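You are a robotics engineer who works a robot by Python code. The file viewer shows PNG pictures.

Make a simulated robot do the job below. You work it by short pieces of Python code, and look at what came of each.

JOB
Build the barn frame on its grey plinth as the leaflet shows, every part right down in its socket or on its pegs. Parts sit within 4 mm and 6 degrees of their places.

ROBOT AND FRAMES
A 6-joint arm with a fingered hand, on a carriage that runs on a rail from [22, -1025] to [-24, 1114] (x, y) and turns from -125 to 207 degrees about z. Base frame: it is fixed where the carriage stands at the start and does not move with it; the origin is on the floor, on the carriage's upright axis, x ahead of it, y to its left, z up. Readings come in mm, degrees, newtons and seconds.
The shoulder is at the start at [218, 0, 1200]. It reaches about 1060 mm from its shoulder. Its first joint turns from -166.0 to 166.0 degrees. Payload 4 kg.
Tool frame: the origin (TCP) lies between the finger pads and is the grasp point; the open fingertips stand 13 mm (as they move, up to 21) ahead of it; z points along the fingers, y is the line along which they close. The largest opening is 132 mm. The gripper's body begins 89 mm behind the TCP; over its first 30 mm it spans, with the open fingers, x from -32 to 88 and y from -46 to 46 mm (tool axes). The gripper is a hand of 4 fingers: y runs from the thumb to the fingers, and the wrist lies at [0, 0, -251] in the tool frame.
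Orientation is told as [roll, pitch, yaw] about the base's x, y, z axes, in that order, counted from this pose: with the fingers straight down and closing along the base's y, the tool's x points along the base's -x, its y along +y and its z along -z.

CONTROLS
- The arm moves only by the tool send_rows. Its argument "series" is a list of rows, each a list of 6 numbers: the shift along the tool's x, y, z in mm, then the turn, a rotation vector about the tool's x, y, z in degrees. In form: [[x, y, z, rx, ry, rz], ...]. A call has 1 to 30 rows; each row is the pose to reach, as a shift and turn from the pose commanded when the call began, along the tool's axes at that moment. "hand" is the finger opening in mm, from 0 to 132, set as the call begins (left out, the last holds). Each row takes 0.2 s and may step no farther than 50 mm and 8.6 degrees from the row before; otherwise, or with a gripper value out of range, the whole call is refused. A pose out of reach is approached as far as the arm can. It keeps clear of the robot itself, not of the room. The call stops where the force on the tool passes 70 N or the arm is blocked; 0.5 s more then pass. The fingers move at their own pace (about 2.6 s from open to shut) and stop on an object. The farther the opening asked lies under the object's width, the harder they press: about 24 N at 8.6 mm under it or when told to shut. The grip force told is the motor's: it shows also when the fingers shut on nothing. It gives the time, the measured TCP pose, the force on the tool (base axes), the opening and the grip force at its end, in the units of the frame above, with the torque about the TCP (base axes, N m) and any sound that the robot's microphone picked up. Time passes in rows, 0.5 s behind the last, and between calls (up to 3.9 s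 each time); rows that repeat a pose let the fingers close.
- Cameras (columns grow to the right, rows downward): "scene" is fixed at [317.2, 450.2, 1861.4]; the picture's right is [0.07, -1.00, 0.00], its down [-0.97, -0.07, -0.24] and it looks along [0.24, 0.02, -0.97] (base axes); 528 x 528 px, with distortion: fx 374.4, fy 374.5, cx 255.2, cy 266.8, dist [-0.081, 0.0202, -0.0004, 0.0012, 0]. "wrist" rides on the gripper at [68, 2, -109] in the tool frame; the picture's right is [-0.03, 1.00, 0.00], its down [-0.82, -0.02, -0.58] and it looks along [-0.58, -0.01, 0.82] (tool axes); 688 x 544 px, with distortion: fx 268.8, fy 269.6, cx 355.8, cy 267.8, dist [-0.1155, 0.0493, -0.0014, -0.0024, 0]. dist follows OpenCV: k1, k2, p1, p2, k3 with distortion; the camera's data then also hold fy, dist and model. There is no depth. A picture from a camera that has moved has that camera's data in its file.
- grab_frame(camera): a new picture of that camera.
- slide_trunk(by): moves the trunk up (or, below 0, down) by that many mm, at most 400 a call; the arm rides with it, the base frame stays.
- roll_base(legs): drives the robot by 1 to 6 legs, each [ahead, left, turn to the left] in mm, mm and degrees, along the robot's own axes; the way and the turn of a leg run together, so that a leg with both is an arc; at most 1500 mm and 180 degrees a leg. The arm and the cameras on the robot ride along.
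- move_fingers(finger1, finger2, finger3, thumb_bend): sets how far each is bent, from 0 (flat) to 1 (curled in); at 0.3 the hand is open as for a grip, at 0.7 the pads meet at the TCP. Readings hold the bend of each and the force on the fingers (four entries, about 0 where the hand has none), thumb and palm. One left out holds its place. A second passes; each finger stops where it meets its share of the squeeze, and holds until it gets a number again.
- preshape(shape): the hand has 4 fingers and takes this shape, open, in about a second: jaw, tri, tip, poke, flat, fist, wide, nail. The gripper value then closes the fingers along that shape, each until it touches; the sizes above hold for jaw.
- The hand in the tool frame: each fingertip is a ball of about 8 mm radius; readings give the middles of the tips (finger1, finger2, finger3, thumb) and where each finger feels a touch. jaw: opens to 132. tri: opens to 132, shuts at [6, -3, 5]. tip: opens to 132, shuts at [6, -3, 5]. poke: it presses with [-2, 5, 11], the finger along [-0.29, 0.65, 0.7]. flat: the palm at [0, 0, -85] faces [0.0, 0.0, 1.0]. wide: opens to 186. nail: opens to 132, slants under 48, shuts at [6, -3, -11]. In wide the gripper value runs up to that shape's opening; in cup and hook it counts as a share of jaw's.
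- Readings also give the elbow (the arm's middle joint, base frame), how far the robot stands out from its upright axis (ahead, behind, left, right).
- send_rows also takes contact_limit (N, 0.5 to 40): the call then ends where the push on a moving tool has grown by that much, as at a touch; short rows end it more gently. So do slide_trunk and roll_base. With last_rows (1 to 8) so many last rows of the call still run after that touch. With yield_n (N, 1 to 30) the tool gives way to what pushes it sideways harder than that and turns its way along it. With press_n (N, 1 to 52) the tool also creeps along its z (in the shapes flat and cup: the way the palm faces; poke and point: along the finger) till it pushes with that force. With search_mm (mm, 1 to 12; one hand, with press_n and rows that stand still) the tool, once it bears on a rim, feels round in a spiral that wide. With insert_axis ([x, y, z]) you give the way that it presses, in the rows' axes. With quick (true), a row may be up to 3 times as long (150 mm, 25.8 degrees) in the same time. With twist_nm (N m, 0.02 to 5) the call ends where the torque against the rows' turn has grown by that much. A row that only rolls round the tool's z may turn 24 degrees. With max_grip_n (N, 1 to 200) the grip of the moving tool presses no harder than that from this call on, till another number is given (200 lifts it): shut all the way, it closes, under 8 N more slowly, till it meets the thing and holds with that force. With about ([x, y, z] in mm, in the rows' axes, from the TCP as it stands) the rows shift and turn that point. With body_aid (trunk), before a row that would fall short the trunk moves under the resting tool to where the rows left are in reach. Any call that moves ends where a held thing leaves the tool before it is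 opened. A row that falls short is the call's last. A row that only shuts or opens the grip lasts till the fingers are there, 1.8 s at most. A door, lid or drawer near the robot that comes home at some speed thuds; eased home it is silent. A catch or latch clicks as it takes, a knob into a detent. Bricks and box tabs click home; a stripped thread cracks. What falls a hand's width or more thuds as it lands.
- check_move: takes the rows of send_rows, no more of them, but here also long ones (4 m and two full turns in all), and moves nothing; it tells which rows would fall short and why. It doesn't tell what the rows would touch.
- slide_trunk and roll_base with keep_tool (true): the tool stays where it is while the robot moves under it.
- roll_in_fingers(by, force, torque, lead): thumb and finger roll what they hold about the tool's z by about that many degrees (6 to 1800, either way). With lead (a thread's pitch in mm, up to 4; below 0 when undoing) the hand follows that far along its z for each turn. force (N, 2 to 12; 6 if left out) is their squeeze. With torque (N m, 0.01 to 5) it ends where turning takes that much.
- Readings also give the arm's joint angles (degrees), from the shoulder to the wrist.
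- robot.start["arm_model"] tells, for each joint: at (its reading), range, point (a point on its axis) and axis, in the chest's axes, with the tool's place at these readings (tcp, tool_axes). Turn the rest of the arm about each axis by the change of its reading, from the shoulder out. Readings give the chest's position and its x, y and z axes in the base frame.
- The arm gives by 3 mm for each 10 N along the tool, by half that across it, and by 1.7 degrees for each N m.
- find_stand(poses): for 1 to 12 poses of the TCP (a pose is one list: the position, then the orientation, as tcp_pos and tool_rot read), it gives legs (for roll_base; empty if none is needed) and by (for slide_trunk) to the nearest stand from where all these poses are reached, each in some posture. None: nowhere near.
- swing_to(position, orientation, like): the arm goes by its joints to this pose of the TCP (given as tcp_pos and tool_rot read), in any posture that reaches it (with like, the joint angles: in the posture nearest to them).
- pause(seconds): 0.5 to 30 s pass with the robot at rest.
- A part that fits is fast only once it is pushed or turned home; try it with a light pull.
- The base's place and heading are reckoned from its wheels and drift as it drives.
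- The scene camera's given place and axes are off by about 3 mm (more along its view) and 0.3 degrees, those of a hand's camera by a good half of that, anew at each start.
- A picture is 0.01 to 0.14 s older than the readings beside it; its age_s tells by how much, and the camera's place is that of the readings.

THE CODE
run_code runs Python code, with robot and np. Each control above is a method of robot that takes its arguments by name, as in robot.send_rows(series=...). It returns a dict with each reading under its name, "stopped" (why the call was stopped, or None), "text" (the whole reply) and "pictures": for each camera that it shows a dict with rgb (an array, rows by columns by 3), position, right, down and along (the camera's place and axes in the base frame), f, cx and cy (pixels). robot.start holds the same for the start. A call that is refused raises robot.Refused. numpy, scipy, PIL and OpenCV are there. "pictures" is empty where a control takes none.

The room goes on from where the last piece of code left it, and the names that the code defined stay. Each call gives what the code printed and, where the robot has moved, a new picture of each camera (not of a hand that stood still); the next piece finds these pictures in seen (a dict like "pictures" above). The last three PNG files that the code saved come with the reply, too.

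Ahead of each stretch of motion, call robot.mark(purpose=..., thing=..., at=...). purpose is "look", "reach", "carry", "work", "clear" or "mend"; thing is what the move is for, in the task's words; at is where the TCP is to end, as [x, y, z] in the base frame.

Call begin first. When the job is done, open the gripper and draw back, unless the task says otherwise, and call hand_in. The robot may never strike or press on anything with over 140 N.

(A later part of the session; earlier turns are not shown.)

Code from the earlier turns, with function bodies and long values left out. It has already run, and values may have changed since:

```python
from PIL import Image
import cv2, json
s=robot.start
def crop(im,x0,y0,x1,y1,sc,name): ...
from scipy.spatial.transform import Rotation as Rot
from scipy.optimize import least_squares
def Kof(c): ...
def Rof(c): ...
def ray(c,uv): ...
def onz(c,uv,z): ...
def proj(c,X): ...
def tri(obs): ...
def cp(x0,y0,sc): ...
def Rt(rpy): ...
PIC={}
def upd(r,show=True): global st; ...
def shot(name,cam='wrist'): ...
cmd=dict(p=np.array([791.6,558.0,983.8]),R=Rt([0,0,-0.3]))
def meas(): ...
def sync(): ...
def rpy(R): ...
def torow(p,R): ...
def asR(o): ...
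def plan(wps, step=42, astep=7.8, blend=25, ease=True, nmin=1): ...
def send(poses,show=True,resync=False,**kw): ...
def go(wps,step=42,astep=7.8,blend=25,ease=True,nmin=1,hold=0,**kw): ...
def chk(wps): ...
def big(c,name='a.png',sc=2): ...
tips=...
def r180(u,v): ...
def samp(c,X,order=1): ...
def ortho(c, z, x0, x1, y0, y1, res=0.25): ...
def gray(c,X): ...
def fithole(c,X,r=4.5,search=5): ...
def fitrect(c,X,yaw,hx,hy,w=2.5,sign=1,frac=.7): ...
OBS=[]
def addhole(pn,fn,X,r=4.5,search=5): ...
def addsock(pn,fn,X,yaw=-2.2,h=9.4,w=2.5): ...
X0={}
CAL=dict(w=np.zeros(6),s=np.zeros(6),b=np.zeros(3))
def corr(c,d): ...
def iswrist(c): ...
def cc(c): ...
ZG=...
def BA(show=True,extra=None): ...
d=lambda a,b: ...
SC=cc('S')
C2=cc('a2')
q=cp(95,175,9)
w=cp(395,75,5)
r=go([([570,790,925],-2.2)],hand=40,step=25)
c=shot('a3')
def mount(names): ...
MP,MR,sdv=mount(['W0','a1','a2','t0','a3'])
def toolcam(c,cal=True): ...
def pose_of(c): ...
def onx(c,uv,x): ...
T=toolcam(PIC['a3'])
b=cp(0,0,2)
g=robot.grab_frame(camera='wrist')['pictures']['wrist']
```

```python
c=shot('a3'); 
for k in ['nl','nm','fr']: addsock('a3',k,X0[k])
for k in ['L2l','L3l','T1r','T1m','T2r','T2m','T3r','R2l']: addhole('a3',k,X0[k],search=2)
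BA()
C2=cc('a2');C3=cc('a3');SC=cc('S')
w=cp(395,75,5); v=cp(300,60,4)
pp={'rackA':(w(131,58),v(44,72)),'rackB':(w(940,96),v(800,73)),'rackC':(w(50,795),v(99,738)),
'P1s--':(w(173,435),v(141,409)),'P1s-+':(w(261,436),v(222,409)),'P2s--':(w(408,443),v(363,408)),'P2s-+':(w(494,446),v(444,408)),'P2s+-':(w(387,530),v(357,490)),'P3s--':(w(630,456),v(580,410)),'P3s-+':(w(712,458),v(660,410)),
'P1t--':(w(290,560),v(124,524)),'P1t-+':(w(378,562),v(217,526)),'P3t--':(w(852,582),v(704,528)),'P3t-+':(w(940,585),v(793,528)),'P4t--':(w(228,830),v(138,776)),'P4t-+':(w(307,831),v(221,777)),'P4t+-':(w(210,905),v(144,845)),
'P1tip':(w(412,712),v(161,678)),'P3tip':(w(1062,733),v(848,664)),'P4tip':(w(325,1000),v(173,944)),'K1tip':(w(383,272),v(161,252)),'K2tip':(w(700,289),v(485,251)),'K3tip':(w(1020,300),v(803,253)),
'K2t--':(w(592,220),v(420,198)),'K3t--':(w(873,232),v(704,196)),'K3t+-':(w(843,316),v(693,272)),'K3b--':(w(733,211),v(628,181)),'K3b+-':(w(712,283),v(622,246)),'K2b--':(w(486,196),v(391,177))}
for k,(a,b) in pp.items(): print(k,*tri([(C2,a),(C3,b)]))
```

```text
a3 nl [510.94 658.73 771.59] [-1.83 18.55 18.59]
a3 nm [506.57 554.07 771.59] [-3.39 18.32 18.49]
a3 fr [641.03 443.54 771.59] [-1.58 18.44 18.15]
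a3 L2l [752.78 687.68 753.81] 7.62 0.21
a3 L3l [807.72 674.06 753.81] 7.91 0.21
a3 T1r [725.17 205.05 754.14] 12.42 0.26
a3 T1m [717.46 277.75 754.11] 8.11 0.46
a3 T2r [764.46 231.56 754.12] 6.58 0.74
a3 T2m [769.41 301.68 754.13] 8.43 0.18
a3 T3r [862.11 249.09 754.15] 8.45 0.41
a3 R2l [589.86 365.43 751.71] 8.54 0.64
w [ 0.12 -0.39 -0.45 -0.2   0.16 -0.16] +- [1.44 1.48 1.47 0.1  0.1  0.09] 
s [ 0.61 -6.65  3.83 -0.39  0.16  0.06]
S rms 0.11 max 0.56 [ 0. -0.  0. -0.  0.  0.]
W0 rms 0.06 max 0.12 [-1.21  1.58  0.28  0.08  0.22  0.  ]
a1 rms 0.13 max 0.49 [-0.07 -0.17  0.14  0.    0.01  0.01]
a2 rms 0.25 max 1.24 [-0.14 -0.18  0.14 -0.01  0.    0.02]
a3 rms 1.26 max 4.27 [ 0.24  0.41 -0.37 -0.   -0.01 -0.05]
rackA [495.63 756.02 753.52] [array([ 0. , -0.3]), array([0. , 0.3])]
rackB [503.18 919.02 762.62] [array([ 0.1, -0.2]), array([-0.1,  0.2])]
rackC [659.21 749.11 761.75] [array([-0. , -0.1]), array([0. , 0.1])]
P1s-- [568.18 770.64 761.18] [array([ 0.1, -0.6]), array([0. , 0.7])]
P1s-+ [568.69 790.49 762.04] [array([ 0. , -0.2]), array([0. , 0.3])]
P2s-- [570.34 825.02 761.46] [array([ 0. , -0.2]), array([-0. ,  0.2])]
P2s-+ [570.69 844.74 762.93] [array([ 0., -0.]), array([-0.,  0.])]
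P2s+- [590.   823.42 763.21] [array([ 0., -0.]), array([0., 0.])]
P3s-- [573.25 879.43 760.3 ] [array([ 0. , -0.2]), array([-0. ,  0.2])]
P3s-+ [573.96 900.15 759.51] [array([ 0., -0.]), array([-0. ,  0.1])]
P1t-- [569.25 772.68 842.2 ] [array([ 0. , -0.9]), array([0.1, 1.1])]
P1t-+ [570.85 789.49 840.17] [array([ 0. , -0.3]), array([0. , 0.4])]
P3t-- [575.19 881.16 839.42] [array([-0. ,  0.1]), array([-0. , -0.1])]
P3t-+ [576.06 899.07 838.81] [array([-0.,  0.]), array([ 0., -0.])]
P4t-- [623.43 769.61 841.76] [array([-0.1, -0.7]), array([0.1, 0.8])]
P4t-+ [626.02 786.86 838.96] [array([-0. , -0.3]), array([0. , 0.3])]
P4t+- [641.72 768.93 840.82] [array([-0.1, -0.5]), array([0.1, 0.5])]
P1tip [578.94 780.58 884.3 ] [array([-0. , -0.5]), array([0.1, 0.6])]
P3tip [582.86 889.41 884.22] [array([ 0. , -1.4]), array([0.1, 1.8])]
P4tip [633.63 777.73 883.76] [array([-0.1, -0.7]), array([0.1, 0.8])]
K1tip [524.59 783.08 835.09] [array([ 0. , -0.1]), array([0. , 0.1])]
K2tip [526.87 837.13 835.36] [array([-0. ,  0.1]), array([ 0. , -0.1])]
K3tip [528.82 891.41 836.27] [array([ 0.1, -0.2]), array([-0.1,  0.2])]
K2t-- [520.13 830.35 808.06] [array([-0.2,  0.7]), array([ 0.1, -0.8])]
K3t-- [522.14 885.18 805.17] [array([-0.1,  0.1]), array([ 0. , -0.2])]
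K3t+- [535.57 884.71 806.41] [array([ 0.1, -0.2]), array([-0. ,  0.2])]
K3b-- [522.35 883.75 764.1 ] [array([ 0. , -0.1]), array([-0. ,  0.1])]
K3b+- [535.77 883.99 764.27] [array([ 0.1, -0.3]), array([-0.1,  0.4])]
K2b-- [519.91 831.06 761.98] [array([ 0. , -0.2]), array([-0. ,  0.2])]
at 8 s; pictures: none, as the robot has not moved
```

```python
def setobs(pn,fn,uv): OBS[:]=[o for o in OBS if not(o[0]==pn and o[1]==fn)]; OBS.append((pn,fn,np.array(uv)))
def addhole(pn,fn,X=None,r=4.3,search=2,quiet=False):
    c=cc(pn); X=X0[fn] if X is None else X; Y,rr,e=fithole(c,X,r,search); ok=e<.3 and abs(rr-r)<.7
    if ok: setobs(pn,fn,proj(c,Y)[0])
    if not quiet: print(pn,fn,Y,Y[:2]-np.array(X)[:2],round(2*rr,2),round(e,2),'' if ok else 'REJ')
    return Y
def addsock(pn,fn,X=None,yaw=-2.1,h=9.4,w=2.5):
    c=cc(pn); X=X0[fn] if X is None else X; Y,ya,a,b=fitrect(c,X,yaw,h,h,w); ok=abs(a-2*h)<.7 and abs(b-2*h)<.7
    if ok: setobs(pn,fn,proj(c,Y)[0])
    print(pn,fn,Y,Y[:2]-np.array(X)[:2],np.round([ya,a,b],2),'' if ok else 'REJ'); return Y
OBS[:]=[o for o in OBS if o[0]!='a3']; BA(False)
for k in ['nl','nm','fr']: addsock('a3',k)
for k in ['L2l','L3l','T1l','T1m','T2m','T2l','T3r','T3m']: addhole('a3',k)
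BA()
C2=cc('a2');C3=cc('a3');SC=cc('S')
for k,(a,b) in pp.items(): print(k,*tri([(C2,a),(C3,b)]))
print({k:X0[k] for k in ['nl','nm','nr','fl','fm','fr']})
```

```text
a3 nl [512.08 659.37 771.67] [-0.52  0.12] [-1.75 18.55 18.55] 
a3 nm [507.92 554.98 771.67] [-0.83  0.84] [-3.55 18.3  18.44] 
a3 fr [642.61 444.44 771.67] [-2.46  0.77] [-1.79 18.47 18.1 ] REJ
a3 L2l [754.83 688.43 753.87] [-1.7  -0.22] 7.67 0.21 
a3 L3l [810.2  674.8  753.86] [-2.11 -0.56] 7.95 0.21 
a3 T1l [719.49 348.9  754.24] [-2.97  1.72] 7.8 0.26 
a3 T1m [719.46 279.   754.21] [-2.77  1.98] 8.07 0.46 REJ
a3 T2m [771.59 302.52 754.23] [-2.8  1.6] 8.44 0.19 
a3 T2l [776.89 372.1  754.23] [-3.07  1.45] 7.7 0.23 
a3 T3r [864.86 249.53 754.25] [-3.18  0.8 ] 8.33 0.44 REJ
a3 T3m [860.29 319.39 754.24] [-3.5   0.92] 7.77 0.48 REJ
w [ 0.07 -0.3  -0.42 -0.27  0.19 -0.13] +- [1.44 1.46 1.47 0.1  0.1  0.09] 
s [ 0.19 -5.26  4.04 -0.3   0.17  0.09]
S rms 0.07 max 0.24 [ 0. -0.  0. -0.  0.  0.]
W0 rms 0.03 max 0.05 [-1.61  1.54 -0.15  0.07  0.12 -0.01]
a1 rms 0.06 max 0.12 [-0.06 -0.14  0.11  0.01  0.    0.01]
a2 rms 0.09 max 0.2 [-0.08 -0.11  0.06  0.01 -0.01  0.03]
a3 rms 0.11 max 0.27 [ 0.16  0.25 -0.2  -0.03  0.02 -0.07]
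rackA [496.06 756.2  753.69] [array([ 0. , -0.3]), array([0. , 0.3])]
rackB [503.6  918.97 763.15] [array([ 0.1, -0.2]), array([-0.1,  0.3])]
rackC [659.57 749.28 762.07] [array([-0. , -0.1]), array([0. , 0.1])]
P1s-- [568.56 770.79 761.45] [array([ 0.1, -0.7]), array([0. , 0.8])]
P1s-+ [569.07 790.63 762.34] [array([ 0. , -0.2]), array([0. , 0.3])]
P2s-- [570.71 825.14 761.83] [array([ 0. , -0.2]), array([0. , 0.2])]
P2s-+ [571.05 844.83 763.33] [array([ 0. , -0.1]), array([-0. ,  0.1])]
P2s+- [590.36 823.53 763.59] [array([ 0., -0.]), array([0., 0.])]
P3s-- [573.61 879.47 760.78] [array([ 0. , -0.2]), array([-0. ,  0.2])]
P3s-+ [574.31 900.16 760.04] [array([ 0. , -0.1]), array([-0. ,  0.1])]
P1t-- [569.54 772.78 842.43] [array([ 0.1, -1. ]), array([0.1, 1.1])]
P1t-+ [571.14 789.58 840.43] [array([ 0. , -0.4]), array([0. , 0.4])]
P3t-- [575.44 881.14 839.85] [array([-0. ,  0.1]), array([-0. , -0.1])]
P3t-+ [576.31 899.01 839.28] [array([ 0., -0.]), array([-0.,  0.])]
P4t-- [623.71 769.71 842.03] [array([-0.1, -0.7]), array([0.1, 0.9])]
P4t-+ [626.3  786.95 839.26] [array([-0. , -0.3]), array([0.1, 0.4])]
P4t+- [642.   769.02 841.1 ] [array([-0.1, -0.5]), array([0.1, 0.6])]
P1tip [579.18 780.64 884.52] [array([-0. , -0.5]), array([0.1, 0.6])]
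P3tip [583.05 889.34 884.63] [array([ 0. , -1.5]), array([0.1, 1.8])]
P4tip [633.86 777.79 884.02] [array([-0.1, -0.8]), array([0.2, 0.9])]
K1tip [524.91 783.18 835.3 ] [array([ 0. , -0.1]), array([0. , 0.1])]
K2tip [527.18 837.16 835.69] [array([-0. ,  0.1]), array([ 0. , -0.1])]
K3tip [529.11 891.34 836.73] [array([ 0.1, -0.2]), array([-0.1,  0.3])]
K2t-- [520.48 830.42 808.37] [array([-0.2,  0.6]), array([ 0.1, -0.8])]
K3t-- [522.48 885.15 805.62] [array([-0.1,  0.1]), array([ 0. , -0.1])]
K3t+- [535.89 884.68 806.86] [array([ 0.1, -0.2]), array([-0. ,  0.3])]
K3b-- [522.74 883.77 764.56] [array([ 0.1, -0.1]), array([-0. ,  0.2])]
K3b+- [536.15 884.01 764.74] [array([ 0.1, -0.4]), array([-0.1,  0.4])]
K2b-- [520.31 831.16 762.32] [array([ 0. , -0.2]), array([-0. ,  0.2])]
{'nl': array([512.54, 658.87, 771.18]), 'nm': array([508.76, 553.75, 771.14]), 'nr': array([504.92, 448.45, 771.18]), 'fl': array([652.39, 653.79, 771.16]), 'fm': array([649.11, 548.25, 771.17]), 'fr': array([645.24, 443.27, 771.17])}
at 8 s; pictures: none, as the robot has not moved
```

```python
POST={'P1':(578.8,780.5),'P2':(581,834.7),'P3':(583.4,889.2),'P4':(633.5,777.9),'P5':(635.7,832.3),'P6':(638,887),'K1':(524.8,783),'K2':(527.1,837.3),'K3':(529.2,891.5)}
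def fing(gap):
    yt=gap/2+8
    ty=[8,16,31,74]; dj=(np.interp(yt,ty,[26.5,33,44,67.5]),np.interp(yt,ty,[-8,-10,-13,-18])); mj=(np.interp(yt,ty,[46.5,48.5,51.5,57]),np.interp(yt,ty,[-40,-42,-46,-50]))
    pts=[];rs=[]
    ch=[(33,-88),mj,dj,(yt,5.3)]; rr=[12,10,8.5]
    for sx in (18,-18):
        for sy in (1,-1):
            for i in range(3):
                for t in np.linspace(0,1,8):
                    y,z=np.array(ch[i])*(1-t)+np.array(ch[i+1])*t; pts.append([sx,sy*y,z]); rs.append(rr[i])
    for x in np.linspace(-25,25,5):
        for y in np.linspace(-35,35,7): pts.append([x,y,-95]); rs.append(10)
    return np.array(pts),np.array(rs)
def boxd(P,c,h,yaw=0):
    Q=(P-np.array(c))@Rot.from_euler('z',yaw,degrees=True).as_matrix(); d=abs(Q)-np.array(h); return np.linalg.norm(np.maximum(d,0),axis=1)+np.minimum(d.max(1),0)
def postboxes(k):
    x,y=POST[k]
    if k[0]=='P': return [((x,y,801),(8,8,40),-2.4),((x,y,863),(3.6,3.6,23),-2.4)]
    return [((x,y,784),(6.5,6.5,22),-2.4),((x,y,822),(3.6,3.6,16),-2.4)]
def clear(p,R,gap,boxes):
    P,r=fing(gap); W=P@R.T+p; return min((boxd(W,*b)-r).min() for b in boxes)
def Rg(yaw,pitch,roll=0): return Rt([0,0,yaw])@Rot.from_euler('yx',[pitch,roll],degrees=True).as_matrix()
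walls=[((748,850,800),(5,60,45),-2),((803,850,800),(5,60,45),-2)]
print(Rg(0,20)[:,2])
for k,yaw in [('P1',-2.4),('P4',-2.4),('P2',-92.4),('P5',-92.4),('P1',-92.4),('P4',-92.4),('P3',-92.4),('P6',-92.4)]:
  for sx in (18,-18):
    out=[]
    for pitch in (-45,-40,-35,-30,-25,-20,0,20,25,30,35,40,45):
        R=Rg(yaw,pitch); p=np.r_[POST[k],831]-R@np.array([sx,0,5.3]); B=[b for j in POST if j!=k for b in postboxes(j)]+walls
        out.append(min(clear(p,R,g,B) for g in (14,26)))
    print(k,yaw,sx,np.round(out,1))
```

```text
[-0.34  0.   -0.94]
P1 -2.4 18 [ -6.1  -7.2  -7.2  -5.9  -2.4   0.6 -10.9 -10.8 -11.  -11.  -11.  -10.8 -14.1]
P1 -2.4 -18 [ -8.9  -5.5  -3.1  -1.1   0.7   0.6 -10.9   0.7  -2.5  -6.   -7.2  -7.2  -6. ]
P4 -2.4 18 [ -5.9  -7.1  -7.1  -5.8  -2.3   0.7 -10.7   0.8   0.9   0.6   0.4   0.4   0.5]
P4 -2.4 -18 [-13.7 -10.5 -10.5 -10.5 -10.5 -10.4 -10.7   0.8  -2.5  -6.   -7.1  -7.1  -5.9]
P2 -92.4 18 [ -5.6  -6.9  -6.9  -5.8  -2.5   0.9 -10.3 -10.2 -10.3 -10.3 -10.3 -10.1 -13.4]
P2 -92.4 -18 [-13.5 -10.2 -10.3 -10.3 -10.3 -10.2 -10.3   0.7  -2.3  -5.7  -6.9  -6.9  -5.7]
P5 -92.4 18 [ -5.7  -6.9  -6.9  -5.7  -2.3   0.7 -10.3 -10.4 -10.4 -10.4 -10.4 -10.1 -13.6]
P5 -92.4 -18 [-13.6 -10.4 -10.5 -10.5 -10.5 -10.4 -10.3   0.9  -2.5  -5.8  -6.9  -6.9  -5.6]
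P1 -92.4 18 [ -5.5  -6.9  -6.9  -6.   -2.6   1.1 -10.3   0.5   1.2   0.9   0.7   0.6   0.7]
P1 -92.4 -18 [-13.6 -10.1 -10.4 -10.4 -10.4 -10.4 -10.3   0.5  -2.1  -5.6  -6.9  -6.9  -5.9]
P4 -92.4 18 [ -5.9  -6.9  -6.9  -5.6  -2.1   0.5 -10.3   1.1   1.2   0.9   0.8   0.8   0.9]
P4 -92.4 -18 [-13.4 -10.1 -10.3 -10.3 -10.3 -10.2 -10.3   1.1  -2.6  -6.   -6.9  -6.9  -5.5]
P3 -92.4 18 [ -5.8  -7.   -7.   -5.8  -2.3   0.7 -10.5 -10.4 -10.5 -10.5 -10.5 -10.4 -13.6]
P3 -92.4 -18 [  0.7   0.6   0.6   0.8   1.1   0.7 -10.5   0.9  -2.5  -5.9  -7.   -7.   -5.7]
P6 -92.4 18 [ -5.7  -7.   -7.   -5.9  -2.5   0.9 -10.5 -10.2 -10.3 -10.3 -10.3 -10.2 -13.5]
P6 -92.4 -18 [  0.7   0.6   0.6   0.8   1.1   0.9 -10.5   0.7  -2.3  -5.8  -7.   -7.   -5.8]
at 8 s; pictures: none, as the robot has not moved
```

```python
PIN=np.array([18.2,0,5.6])
def pinpose(xyz,R,pin=PIN): return np.array(xyz,float)-R@pin
B=[b for j in POST if j!='P5' for b in postboxes(j)]+walls
for pitch in (22,25,28,32):
    R=Rg(-2.4,pitch); print(pitch,[round(min(clear(pinpose(np.r_[POST['P5'],z],R),R,g,B) for z in np.arange(z0,920,3)),1) for z0 in (830,833) for g in (14,23)])
RP=Rg(-2.4,26)
robot.mark(purpose='reach',thing='post (back row, middle)',at=list(map(float,pinpose(np.r_[POST['P5'],832],RP))))
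r=go([(pinpose(np.r_[POST['P5'],920],RP),RP)],hand=24,step=30,astep=6)
print(r['fingertips'])
c=shot('b1'); big(c); print(pose_of(c)[0]-cmd['p'])
```

```text
22 [np.float64(2.5), np.float64(1.6), np.float64(2.5), np.float64(2.1)]
25 [np.float64(3.9), np.float64(1.5), np.float64(4.3), np.float64(2.8)]
28 [np.float64(3.7), np.float64(1.4), np.float64(5.3), np.float64(2.6)]
32 [np.float64(3.6), np.float64(1.2), np.float64(5.1), np.float64(2.3)]
stop: None | tcp [655.0, 831.8, 916.7] [0.1, 26.1, -2.0] | F [0.0, -0.1, 0.6] T [0.02, -0.01, 0.01] | gap 26.2 grip 0.0 | t 9.9
   > joints allow a turn about the tool's z of: [240.0, -100.0]
   meas-cmd [ 0.5   0.29 -0.35] [0.09 0.1  0.36]
[[17.5, 19.0, 5.1], [-18.4, 19.5, 5.7], [-17.9, -19.8, 5.4], [18.2, -19.7, 5.4]]
[-0.22 -1.12  1.52]
at 10 s; pictures: scene, wrist, a.png
```

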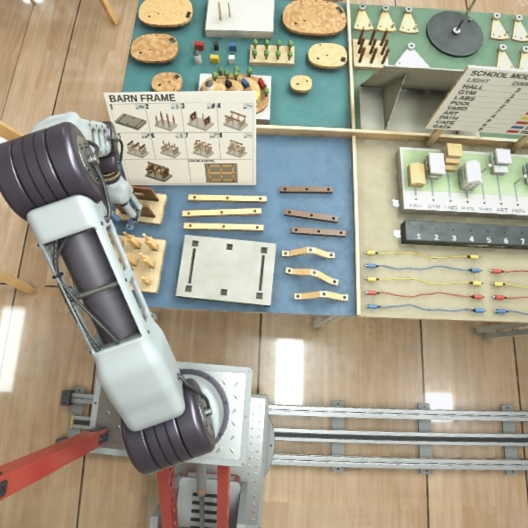

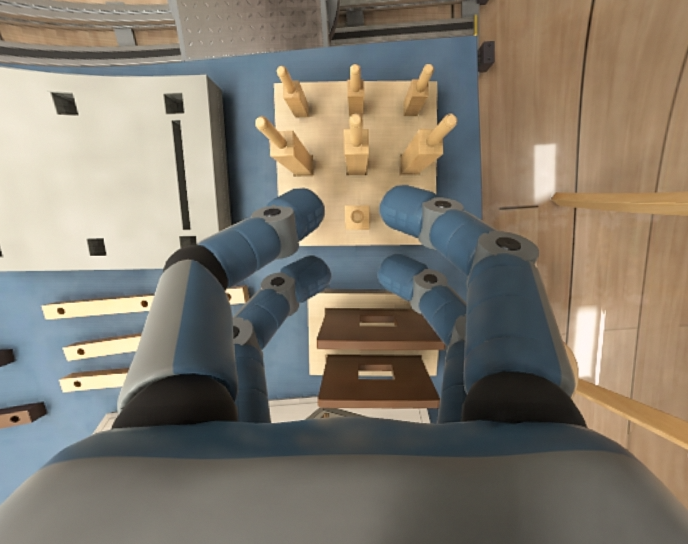

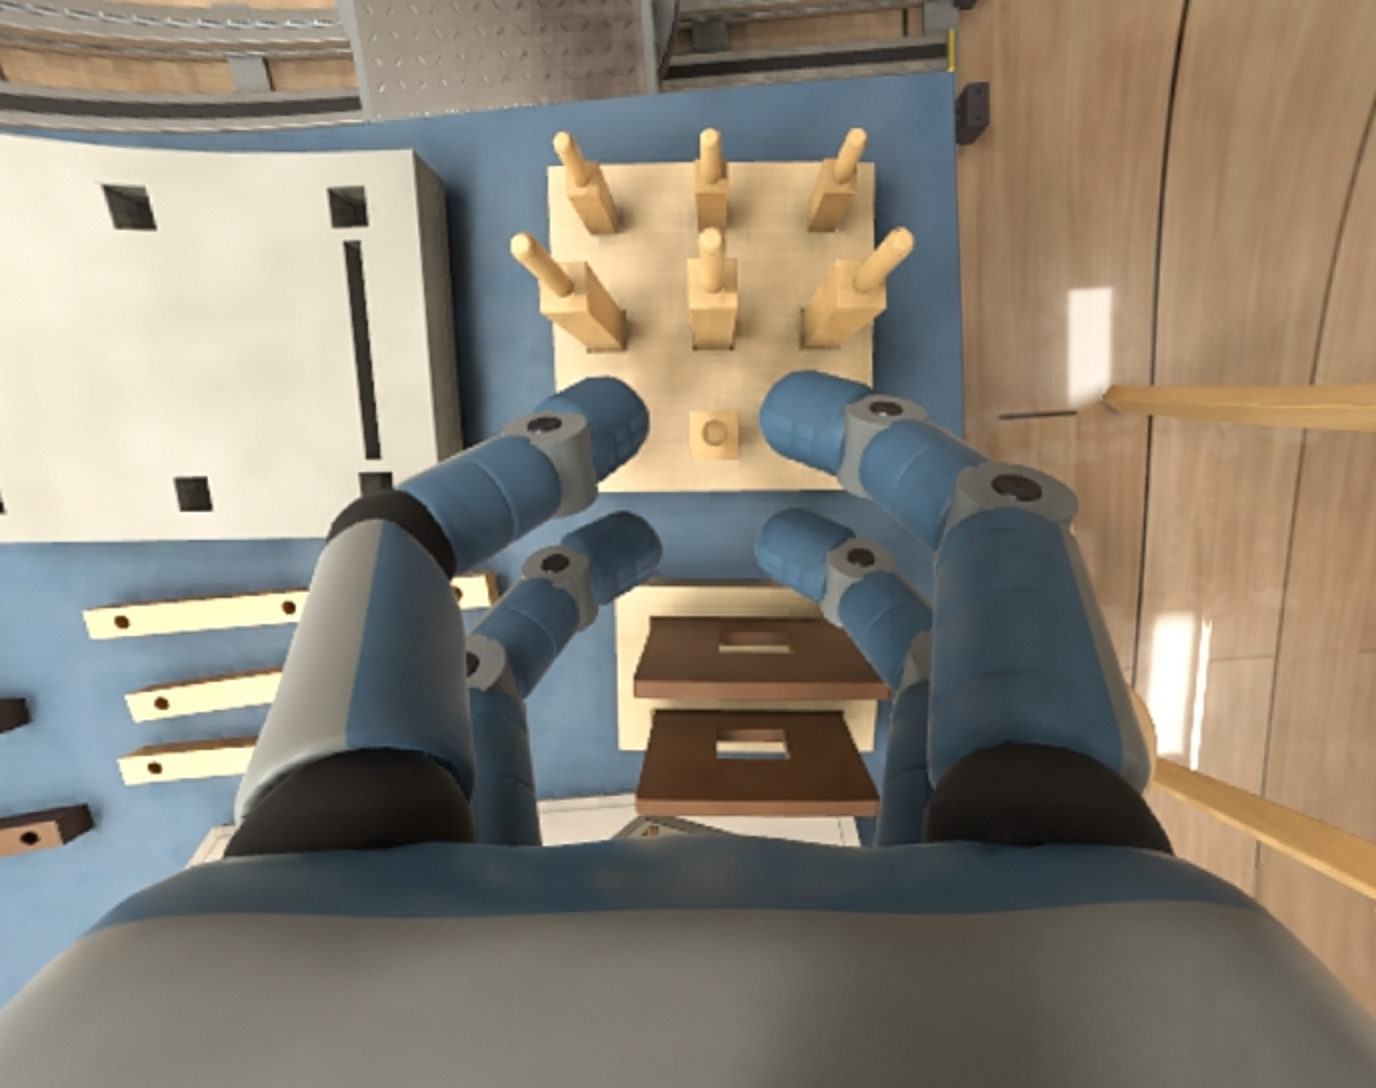

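```python
for k in ['nl','nm','fm']: addsock('b1',k)
for k in ['L1r','L1m','L2r','L3r','T3l']: addhole('b1',k)
BA()
MP,MR,sdv=mount(['W0','a1','a2','t0','a3','b1']); print(MP,sdv)
T=toolcam(PIC['b1'])
def drawpts(c,X,im,sc,x0=0,y0=0,col=(255,0,0),r=1):
    for u,v in proj(c,X): cv2.circle(im,(int(round((u+.5-x0)*sc*16-8)),int(round((v+.5-y0)*sc*16-8))),r*16,col,-1,cv2.LINE_AA,4)
def view(c,x0,y0,x1,y1,sc,pts=[],name='a.png'):
    im=np.array(Image.fromarray(np.asarray(c['rgb']).astype(np.uint8)).crop((x0,y0,x1,y1)).resize((int((x1-x0)*sc),int((y1-y0)*sc)),Image.BICUBIC))
    cols=[(255,0,0),(0,255,0),(255,0,255),(0,255,255)]
    for i,(cam,X) in enumerate(pts): drawpts(cam,X,im,sc,x0,y0,cols[i%4])
    Image.fromarray(im).save(name)
def sph(cam,C,r):
    C=np.array(C,float); d=C-cam['position']; L=np.linalg.norm(d); d/=L; a=np.cross(d,[0,1,0]); a/=np.linalg.norm(a); b=np.cross(d,a); t=np.linspace(0,2*np.pi,40,endpoint=False)
    return C-d*r*r/L+r*np.sqrt(1-r*r/L/L)*(np.outer(np.cos(t),a)+np.outer(np.sin(t),b))
tp=[[18,19.7,5.4],[-18,19.7,5.4],[-18,-19.7,5.4],[18,-19.7,5.4]]
def sq(x,y,z,h,yaw,n=6,h2=None):
    h2=h if h2 is None else h2
    t=np.linspace(-1,1,n); L=np.r_[np.c_[t*h,0*t+h2],np.c_[t*h,0*t-h2],np.c_[0*t+h,t*h2],np.c_[0*t-h,t*h2]]
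    return np.c_[L,0*L[:,0]]@Rot.from_euler('z',yaw,degrees=True).as_matrix().T+[x,y,z]
CB=cc('b1')
view(PIC['b1'],245,50,465,305,5,[(T,np.vstack([sph(T,t,8.2) for t in tp])),(CB,np.vstack([sq(*POST[k],841 if k[0]=='P' else 806,8 if k[0]=='P' else 6.5,-2.4) for k in POST]+[[np.r_[POST[k],885 if k[0]=='P' else 837]] for k in POST]))])
```

```text
b1 nl [510.73 656.67 771.18] [-1.81 -2.2 ] [-1.46 18.91 18.44] 
b1 nm [507.14 550.73 771.14] [-1.62 -3.03] [-1.8  18.77 18.76] 
b1 fm [648.09 546.23 771.17] [-1.01 -2.02] [-1.43 18.96 18.39] 
b1 L1r [722.93 467.45 753.67] [-0.27 -1.34] 8.12 0.14 
b1 L1m [718.94 572.95 753.68] [-0.39 -0.77] 8.17 0.14 
b1 L2r [777.   478.34 753.68] [-0.21 -1.23] 8.33 0.15 
b1 L3r [820.41 464.57 753.68] [ 0.05 -0.76] 8.08 0.17 
b1 T3l [859.2  388.09 753.95] [-0.36 -0.28] 8.45 0.18 
w [-0.05  0.8  -0.78 -0.37  0.28 -0.07] +- [1.44 1.07 1.17 0.09 0.08 0.08] 
s [-1.77 -5.2   4.8  -0.22  0.24  0.13]
S rms 0.07 max 0.23 [-0. -0.  0. -0.  0.  0.]
W0 rms 0.04 max 0.08 [-0.32  1.49  0.37  0.18  0.03 -0.04]
a1 rms 0.07 max 0.18 [-0.05 -0.2   0.05  0.02 -0.01  0.01]
a2 rms 0.09 max 0.23 [-0.18 -0.09  0.1   0.02 -0.01  0.01]
a3 rms 0.14 max 0.37 [-0.08  0.31 -0.33 -0.    0.02 -0.14]
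b1 rms 0.11 max 0.33 [ 0.39  0.04  0.09 -0.1   0.01  0.04]
[  67.71    2.1  -108.93] [0.69 0.99 1.14]
at 10 s; pictures: a.png
```

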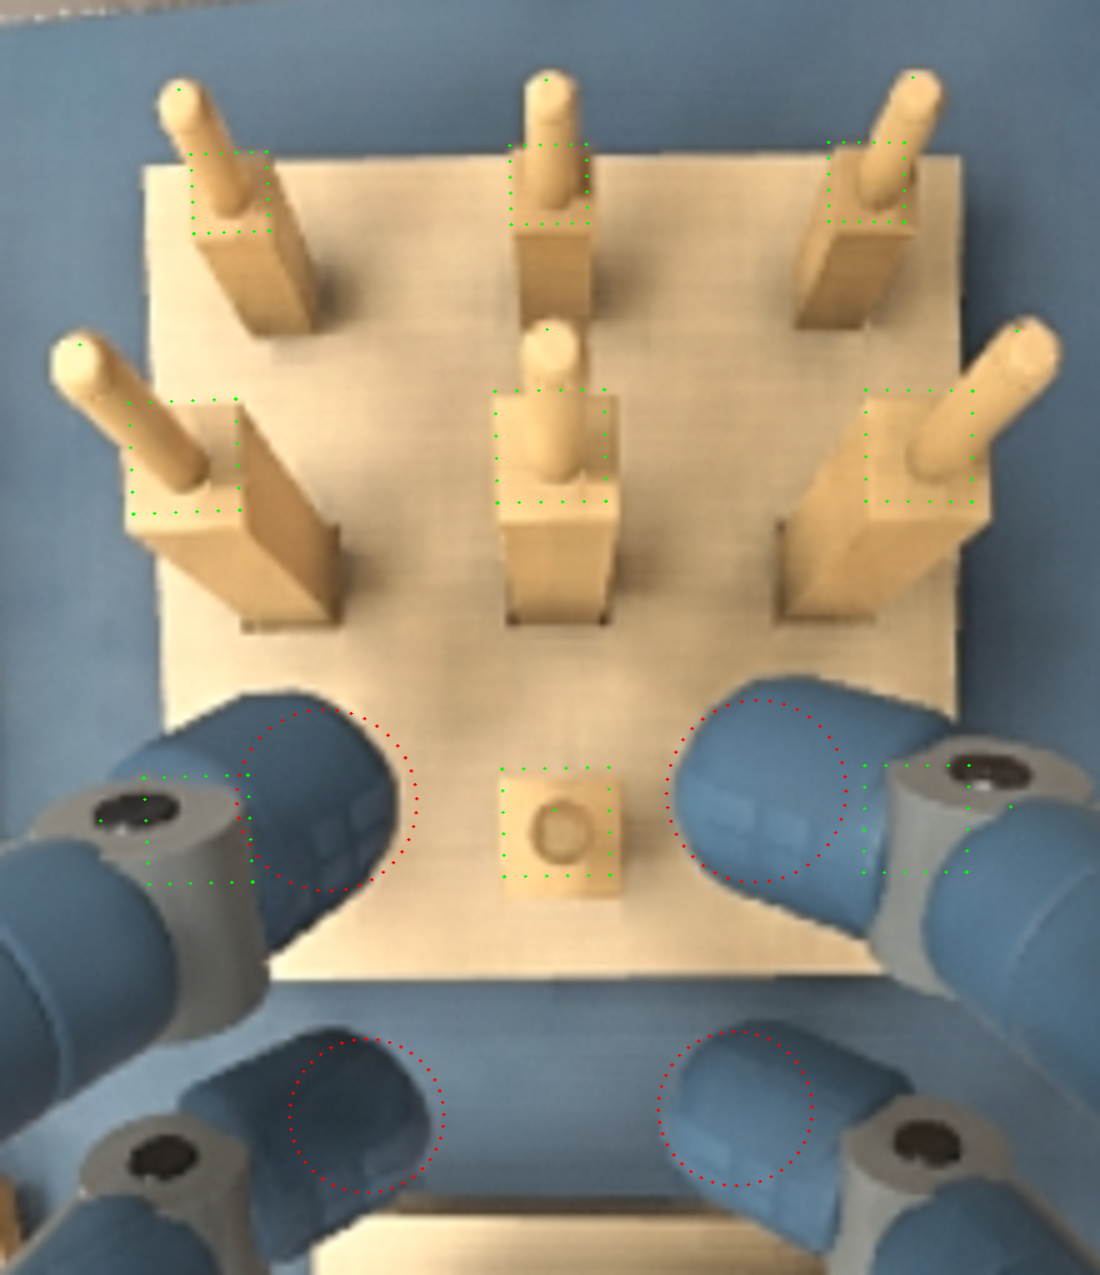

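```python
v=cp(245,50,5); CB=cc('b1')
tops={'P5':[(500,772),(622,772),(622,896),(501,897)],'P2':[(496,396),(618,394),(619,516),(497,518)],'P1':[(122,403),(242,400),(243,519),(126,522)],'P3':[(867,398),(990,398),(990,519),(866,519)],
'K2':[(511,147),(592,146),(593,232),(512,233)],'K1':[(190,155),(272,152),(274,234),(193,237)],'K3':[(829,150),(913,149),(913,235),(829,235)]}
for k,cs in tops.items():
    Q=onz(CB,[v(*a) for a in cs],841 if k[0]=='P' else 806); e=Q[1]-Q[0]+Q[2]-Q[3]; f=Q[3]-Q[0]+Q[2]-Q[1]
    print(k,Q.mean(0),np.linalg.norm(e)/2,np.linalg.norm(f)/2,np.degrees(np.arctan2(-e[0],e[1])))
tb={'P1':(79,362),'P2':(551,347),'P3':(1031,346),'K1':(180,99),'K2':(550,92),'K3':(920,91)}
C3=cc('a3');C2=cc('a2');w=cp(395,75,5); v3=cp(300,60,4)
for k in ['P1','P3','K1','K2','K3']: print(k,*tri([(CB,v(*tb[k])),(C2,pp[k+'tip'][0]),(C3,pp[k+'tip'][1])]))
for n,(p,R) in {'a1':([791.6,558,983.8],Rt([0,0,-.3])),'a2':([560,690,960],Rt([0,0,0])),'t0':([560,690,960],Rt([0,0,0])),'a3':([570,790,925],Rt([0,0,-2.2])),'b1':(cmd['p'],cmd['R'])}.items():
    a,b=pose_of(PIC[n]); print(n,a-p,np.degrees(Rot.from_matrix(b@R.T).as_rotvec()),PIC[n]['tcp']-p)
print({k:X0[k] for k in ['nl','nm','nr','fl','fm','fr']})
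print(cmd['p']+cmd['R']@PIN, (lambda a,b:a+b@PIN)(*pose_of(PIC['b1'])))
```

```text
P5 [637.55 832.93 841.  ] 18.35345087926803 18.553402284334297 -2.982655889706391
P2 [582.44 835.6  841.  ] 17.94671941478935 17.5049043169694 -2.2966485538522274
P1 [579.41 780.26 841.  ] 17.78032877157549 17.151080744884855 -3.1035507570798635
P3 [585.24 890.53 841.  ] 18.58755454480764 17.439568134555422 -1.9261285031607513
K2 [527.96 837.79 806.  ] 13.76504156355438 14.13776908041485 -2.536679351279635
K1 [525.12 783.33 806.  ] 14.006544774858803 13.46444361464144 -2.389887069595789
K3 [530.88 892.18 806.  ] 14.46580606987349 14.034528523227383 -1.705415316737046
P1 [580.52 780.66 885.3 ] [array([ 0.5, -0.6]), array([-0.5, -0.4]), array([0.1, 1. ])]
P3 [584.88 890.83 884.47] [array([-0.3, -0.1]), array([-0.5, -1.5]), array([0.8, 2. ])]
K1 [525.98 783.22 836.91] [array([ 0.3, -0.1]), array([-0. , -0.1]), array([-0.2,  0.3])]
K2 [528.38 837.65 836.31] [array([-0.1, -0.1]), array([-0.2,  0. ]), array([0.3, 0. ])]
K3 [530.54 892.7  836.25] [array([ 0. , -0.3]), array([-0.5, -0.2]), array([0.4, 0.5])]
a1 [ 0.89 -0.81  0.47] [-0.06  0.    0.05] [ 0.2 -0.1  0.7]
a2 [ 0.91 -2.03 -0.19] [-0.11 -0.11 -0.27] [ 0.5 -3.3 -0.2]
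t0 [ 0.92 -1.93 -0.11] [-0.05 -0.01 -0.28] [ 0.5 -3.1 -0.2]
a3 [ 1.16 -0.04 -1.77] [0.03 0.12 0.08] [1.7 0.5 0.4]
b1 [-0.14 -0.87  1.22] [0.1  0.16 0.32] [ 0.5   0.29 -0.35]
{'nl': array([513.68, 659.2 , 773.18]), 'nm': array([510.01, 554.48, 773.15]), 'nr': array([506.15, 449.75, 773.16]), 'fl': array([653.19, 654.15, 773.16]), 'fm': array([649.79, 548.96, 773.16]), 'fr': array([646.12, 444.06, 773.16])}
[635.7 832.3 920. ] [635.57 831.32 921.27]
at 10 s; pictures: none, as the robot has not moved
```

```python
POST.update({'P5':(637.5,832.9),'P2':(582.5,835.5),'P1':(580,780.4),'P3':(585,890.6),'P4':(635,777.9),'P6':(640,887.9),'K1':(525.5,783.2),'K2':(528.1,837.7),'K3':(530.7,892.4)})
def now(name=None):
    c=shot(name or 'tmp'); p,R=pose_of(c); print('   cam-derived minus cmd',p-cmd['p'],np.degrees(Rot.from_matrix(R@cmd['R'].T).as_rotvec()),'pinch at',p+R@PIN); return c,p,R
r=go([(pinpose([637.5,833.8,852],RP),RP)],step=20)
c,p,R=now('b2'); print(r['fingertips'])
CB=cc('b2');T=toolcam(c)
view(c,245,50,465,305,5,[(T,np.vstack([sph(T,t,8.0) for t in tp])),(CB,np.vstack([sq(*POST[k],841 if k[0]=='P' else 806,9 if k[0]=='P' else 7,-2.5) for k in POST]+[[np.r_[POST[k],885 if k[0]=='P' else 837]] for k in POST]))])
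```

```text
stop: None | tcp [657.6, 832.5, 849.2] [0.2, 26.0, -2.1] | F [0.2, 0.5, -0.1] T [0.0, 0.0, 0.0] | gap 26.2 grip 0.1 | t 11.2
   > joints allow a turn about the tool's z of: [240.0, -90.0]
   meas-cmd [ 1.3  -0.51  0.15] [ 0.18 -0.01  0.21]
   cam-derived minus cmd [ 1.87 -1.35 -0.44] [ 0.21 -0.03  0.2 ] pinch at [639.37 832.37 851.55]
[[17.5, 19.0, 5.1], [-18.4, 19.5, 5.7], [-17.9, -19.8, 5.4], [18.2, -19.7, 5.4]]
at 11 s; pictures: scene, wrist, a.png
```

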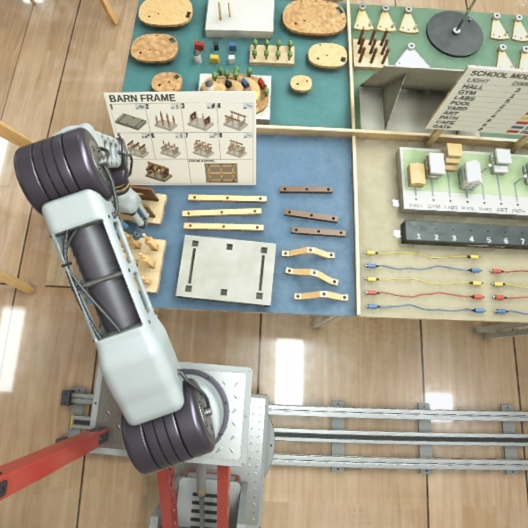

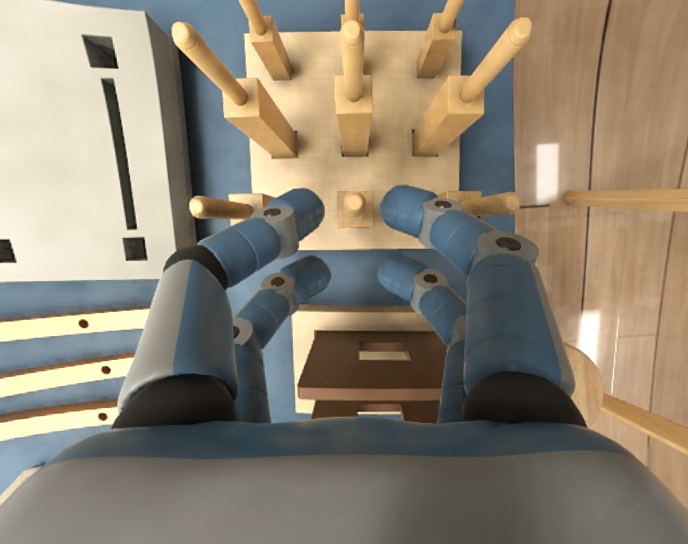

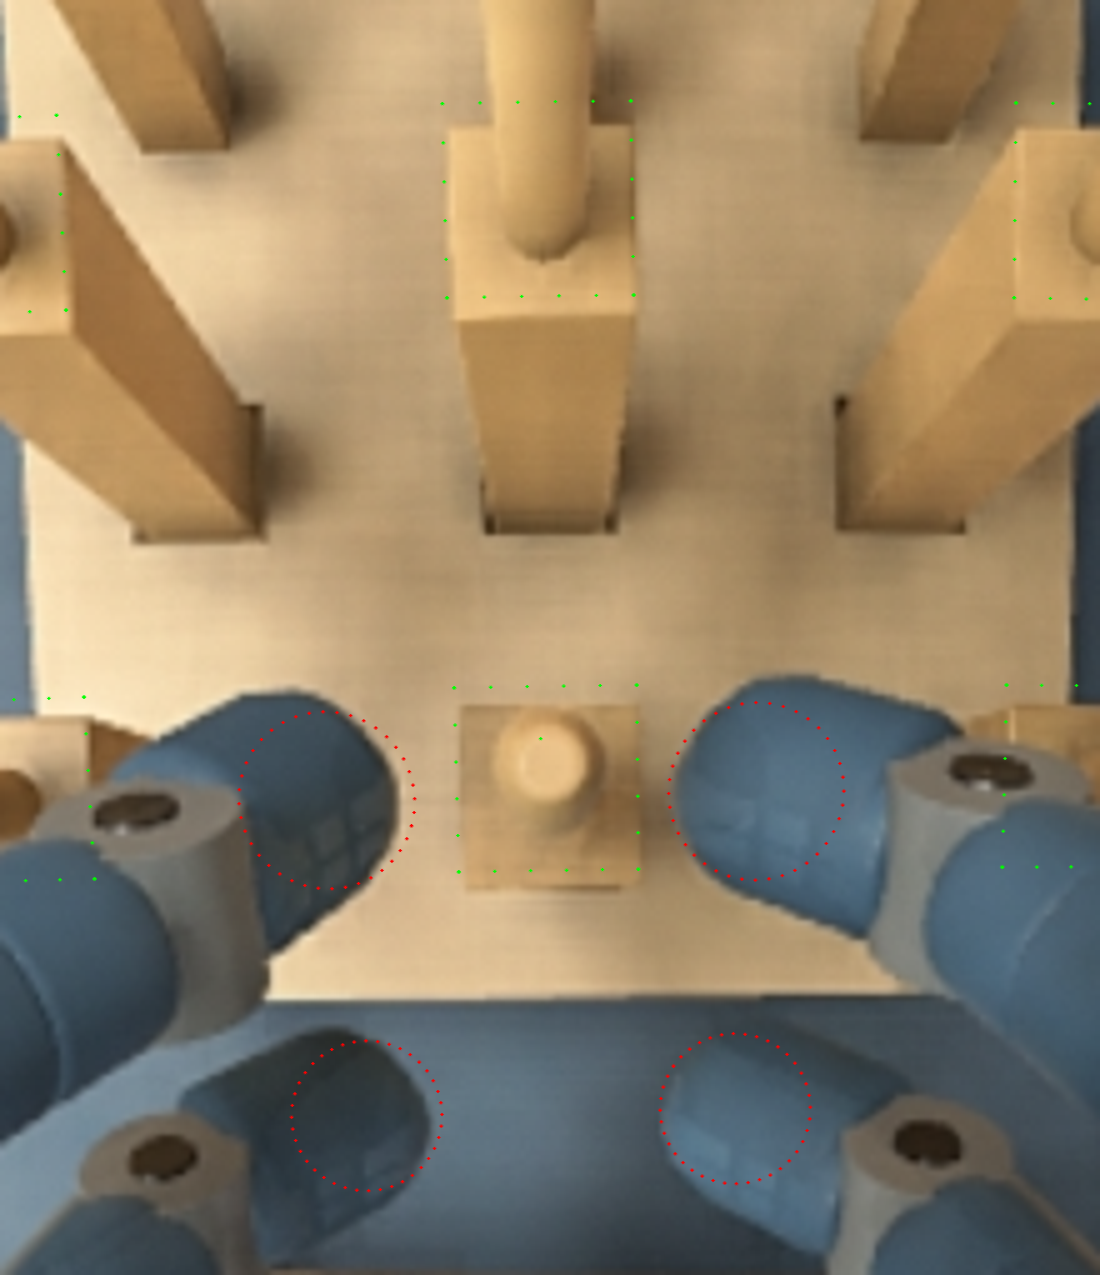

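```python
r=go([(pinpose([637.5,835.1,832.5],RP),RP)],step=5,contact_limit=8)
def grip(hand,**kw): 
    r=send([(cmd['p'],cmd['R'])],hand=hand,**kw); print('   tips',r['fingertips'],'ff',r['finger forces']); return r
if not r['stopped']:
    c,p,R=now('b3')
    r=grip(8)
    c,p,R=now('b4')
    crop(PIC['b3']['rgb'],245,100,465,305,4,'a.png');crop(PIC['b4']['rgb'],245,100,465,305,4,'b.png')
```

```text
stop: None | tcp [656.2, 833.5, 829.1] [0.2, 26.0, -2.1] | F [0.6, 0.0, 0.1] T [0.02, -0.03, 0.0] | gap 26.2 grip 0.0 | t 12.7
   > joints allow a turn about the tool's z of: [240.0, -90.0]
   meas-cmd [-0.1  -0.81 -0.45] [ 0.18 -0.01  0.21]
   cam-derived minus cmd [ 1.8  -0.26  0.46] [ 0.19 -0.03  0.33] pinch at [639.3  834.72 832.95]
stop: None | tcp [656.0, 833.5, 829.1] [0.2, 26.0, -2.1] | F [0.1, 0.4, 0.0] T [-0.01, 0.01, 0.01] | gap 15.0 grip 19.6 | t 13.8
   > mean force: [-0.01, 0.04, 0.08]
   > touch: [[17.8, 9.4, 4.3], -, -, [17.4, -8.5, 4.1]]
   > joints allow a turn about the tool's z of: [240.0, -90.0]
   meas-cmd [-0.3  -0.81 -0.45] [ 0.18 -0.01  0.21]
   tips [[17.4, 14.5, 3.8], [-17.6, 5.7, 0.5], [-18.6, -4.5, 1.2], [18.4, -12.5, 4.0]] ff [14.8, 0.1, 0.0, 0.0, 14.9, 0.1]
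   cam-derived minus cmd [ 1.59 -0.27  0.56] [ 0.18 -0.03  0.33] pinch at [639.09 834.71 833.05]
at 14 s; pictures: scene, wrist, a.png, b.png
```

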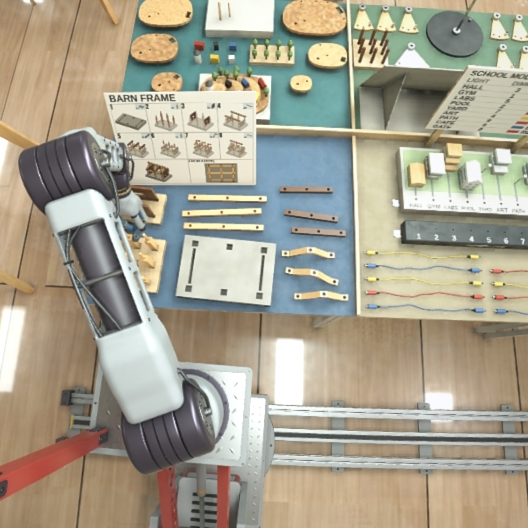

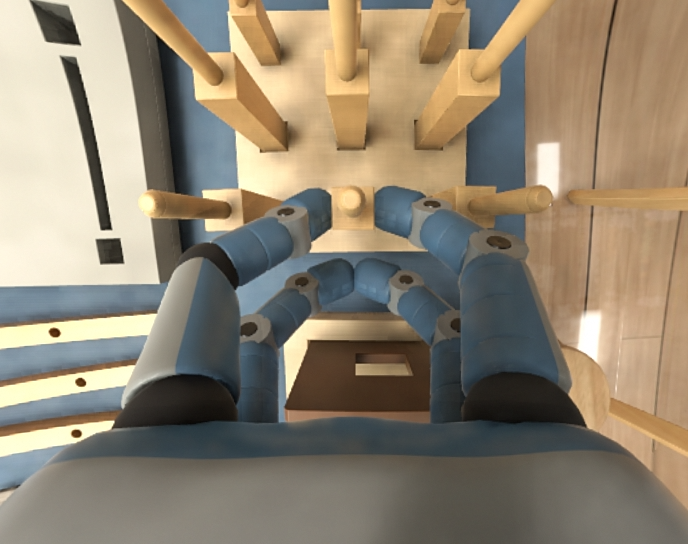

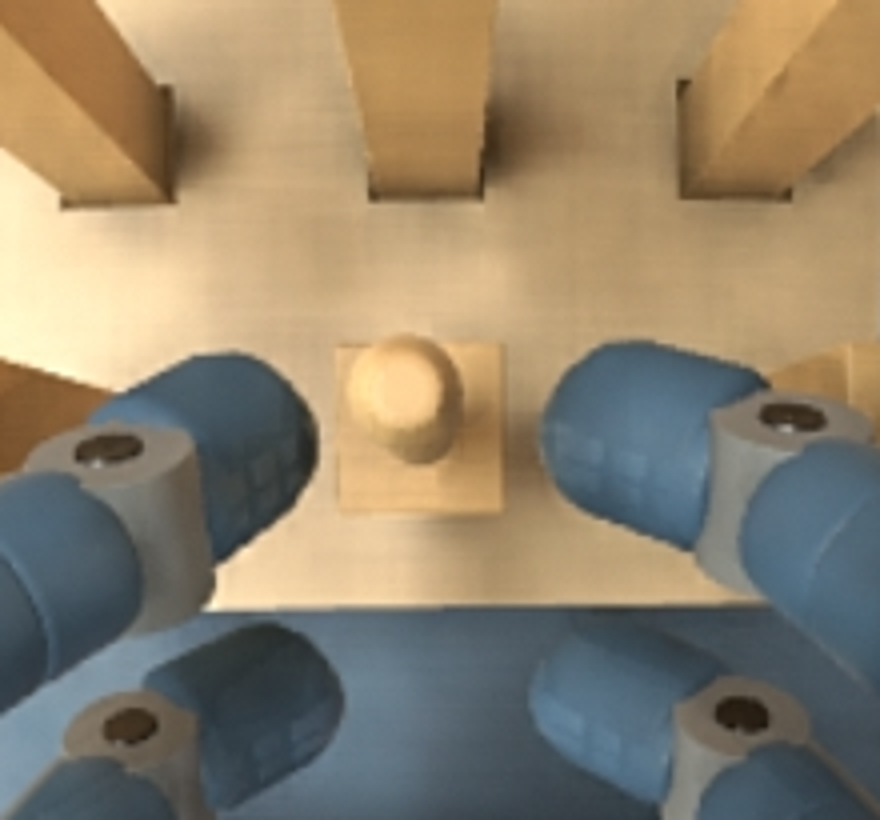

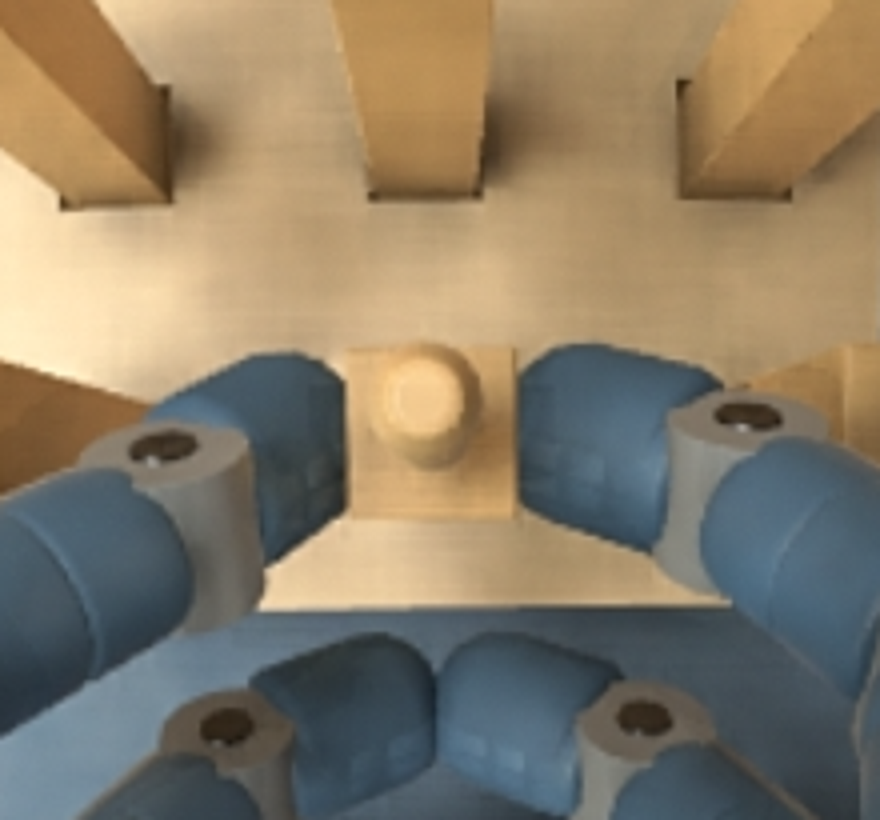

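```python
PR=dict(np=np.array([.8,.8,.8,.08,.08,.08]))
import inspect
def BA(show=True,extra=None):
    fs=sorted({o[1] for o in OBS}); pn=sorted({o[0] for o in OBS}); 
    by={p:([fs.index(o[1]) for o in OBS if o[0]==p],np.array([o[2] for o in OBS if o[0]==p])) for p in pn}
    Xi=np.array([X0[k] for k in fs])
    def un(x): return x[:6],x[6:12],x[12:12+6*len(pn)].reshape(-1,6),x[12+6*len(pn):].reshape(-1,3)
    def res(x,parts=False):
        w,sc,pp,X=un(x); out=[(w-CAL.get('w0',0))/CAL.get('wsd',np.array([1.5,1.5,1.5,.2,.2,.2])),sc/np.array([6,6,6,.5,.5,.5])]; pr={}
        for i,p in enumerate(pn):
            c=PIC[p]; c=corr(c,(w if iswrist(c) else sc)+pp[i]); e=proj(c,X[by[p][0]])-by[p][1]; pr[p]=e
            out.append(e.ravel()/(.2 if iswrist(c) else .15))
            out.append(pp[i]/(np.array([4,4,4,.4,.4,.4]) if p=='W0' else PR['np'] if iswrist(c) else 1e-2))
        for g,f in ZG.items():
            z=np.array([X[i,2] for i,k in enumerate(fs) if f(k)])
            if len(z): out.append((z-z.mean())/.15)
        out.append(((X-Xi)/40).ravel())
        D={k:X[i] for i,k in enumerate(fs)}
        for r_ in ['R1','R2','R3']: out.append(((D[r_+'l']+D[r_+'r'])/2-D[r_+'m'])[:2]/.3)
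        dd=lambda a,b:np.linalg.norm(D[a]-D[b])
        out.append(np.array([dd('fl','fr')-210,dd('nl','nr')-210,dd('fl','nl')-140,dd('fm','nm')-140,dd('fr','nr')-140,dd('fl','nr')-dd('nl','fr')]+[dd(f'L{i}l',f'L{i}r')-210 for i in (1,2,3)])/.1)
        for r_ in 'fn': out.append(((D[r_+'l']+D[r_+'r'])/2-D[r_+'m'])[:2]/.05)
        return pr if parts else np.concatenate(out)
    x0=np.r_[CAL['w'],CAL['s'],np.array([CAL['pp'].get(p,np.zeros(6)) for p in pn]).ravel(),Xi.ravel()]
    f=least_squares(res,x0,loss='soft_l1',f_scale=1.5,max_nfev=15); w,sc,pp,X=un(f.x); CAL['w']=w;CAL['s']=sc; CAL['pp']={p:pp[i] for i,p in enumerate(pn)}
    for i,k in enumerate(fs): X0[k]=X[i].copy()
    if show:
        print('w',w,'\ns',sc)
        for p,e in res(f.x,True).items(): print(p,'rms',np.round(np.sqrt((e**2).mean()),2),'max',np.round(abs(e).max(),2),CAL['pp'][p])
BA()
SK=['nl','nm','nr','fl','fm','fr']
print({k:X0[k] for k in SK})
pin0=cmd['p']+cmd['R']@PIN; RP2=Rg(-2.0,26)
tgt=np.r_[X0['fr'][:2]+[-1.0,0.5],870]
robot.mark(purpose='carry',thing='post to the far right socket of the plinth',at=list(map(float,pinpose(tgt-[0,0,30],RP2))))
r=go([(cmd['p']+[0,0,22],None)],step=9)
r=go([(pinpose([pin0[0],pin0[1],1000],RP),RP),(pinpose([640,740,1000],RP2),RP2),(pinpose(tgt+[0,30,40],RP2),RP2),(pinpose(tgt,RP2),RP2)],blend=30)
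c,p,R=now('c1'); big(c)
```

```text
w [ 0.03  0.53 -0.42 -0.23  0.27  0.  ] 
s [ 0.5  -5.03  5.31 -0.28  0.12  0.19]
S rms 0.06 max 0.22 [ 0. -0.  0. -0.  0.  0.]
W0 rms 0.02 max 0.05 [-0.44  0.1   0.27  0.09  0.01 -0.08]
a1 rms 0.05 max 0.11 [-0.34 -0.53  0.51  0.02 -0.03  0.02]
a2 rms 0.09 max 0.23 [-0.31 -0.   -0.21  0.03  0.01  0.01]
a3 rms 0.07 max 0.13 [ 0.1   0.61 -1.06  0.02  0.06 -0.13]
b1 rms 0.06 max 0.12 [ 0.62  0.08  0.42 -0.18  0.    0.06]
{'nl': array([512.76, 659.31, 772.15]), 'nm': array([508.9 , 554.39, 772.1 ]), 'nr': array([505.02, 449.46, 772.11]), 'fl': array([652.67, 654.13, 772.09]), 'fm': array([648.8 , 549.19, 772.19]), 'fr': array([644.92, 444.27, 772.13])}
stop: None | tcp [656.2, 833.7, 851.2] [0.3, 25.9, -2.0] | F [-0.1, 0.3, -1.0] T [-0.01, -0.01, 0.02] | gap 13.3 grip 14.7 | t 15.1
   > touch: [[18.5, 9.5, 4.0], -, -, [18.7, -9.0, 4.9]]
   > joints allow a turn about the tool's z of: [240.0, -90.0]
   meas-cmd [-0.1  -0.61 -0.35] [ 0.27 -0.11  0.27]
stop: None | tcp [666.0, 443.3, 866.3] [0.3, 25.9, -2.0] | F [0.5, -0.2, 0.0] T [0.01, -0.02, -0.03] | gap 13.3 grip 15.3 | t 18.6
   > touch: [[18.2, 9.9, 3.7], -, -, [18.2, -8.2, 6.5]]
   > joints allow a turn about the tool's z of: [270.0, -70.0]
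   meas-cmd [ 3.28 -0.81 -0.75] [ 0.27 -0.11 -0.13]
   cam-derived minus cmd [ 3.5  -0.32 -1.06] [ 0.26  0.04 -0.16] pinch at [647.42 444.49 868.96]
at 19 s; pictures: scene, wrist, a.png
```

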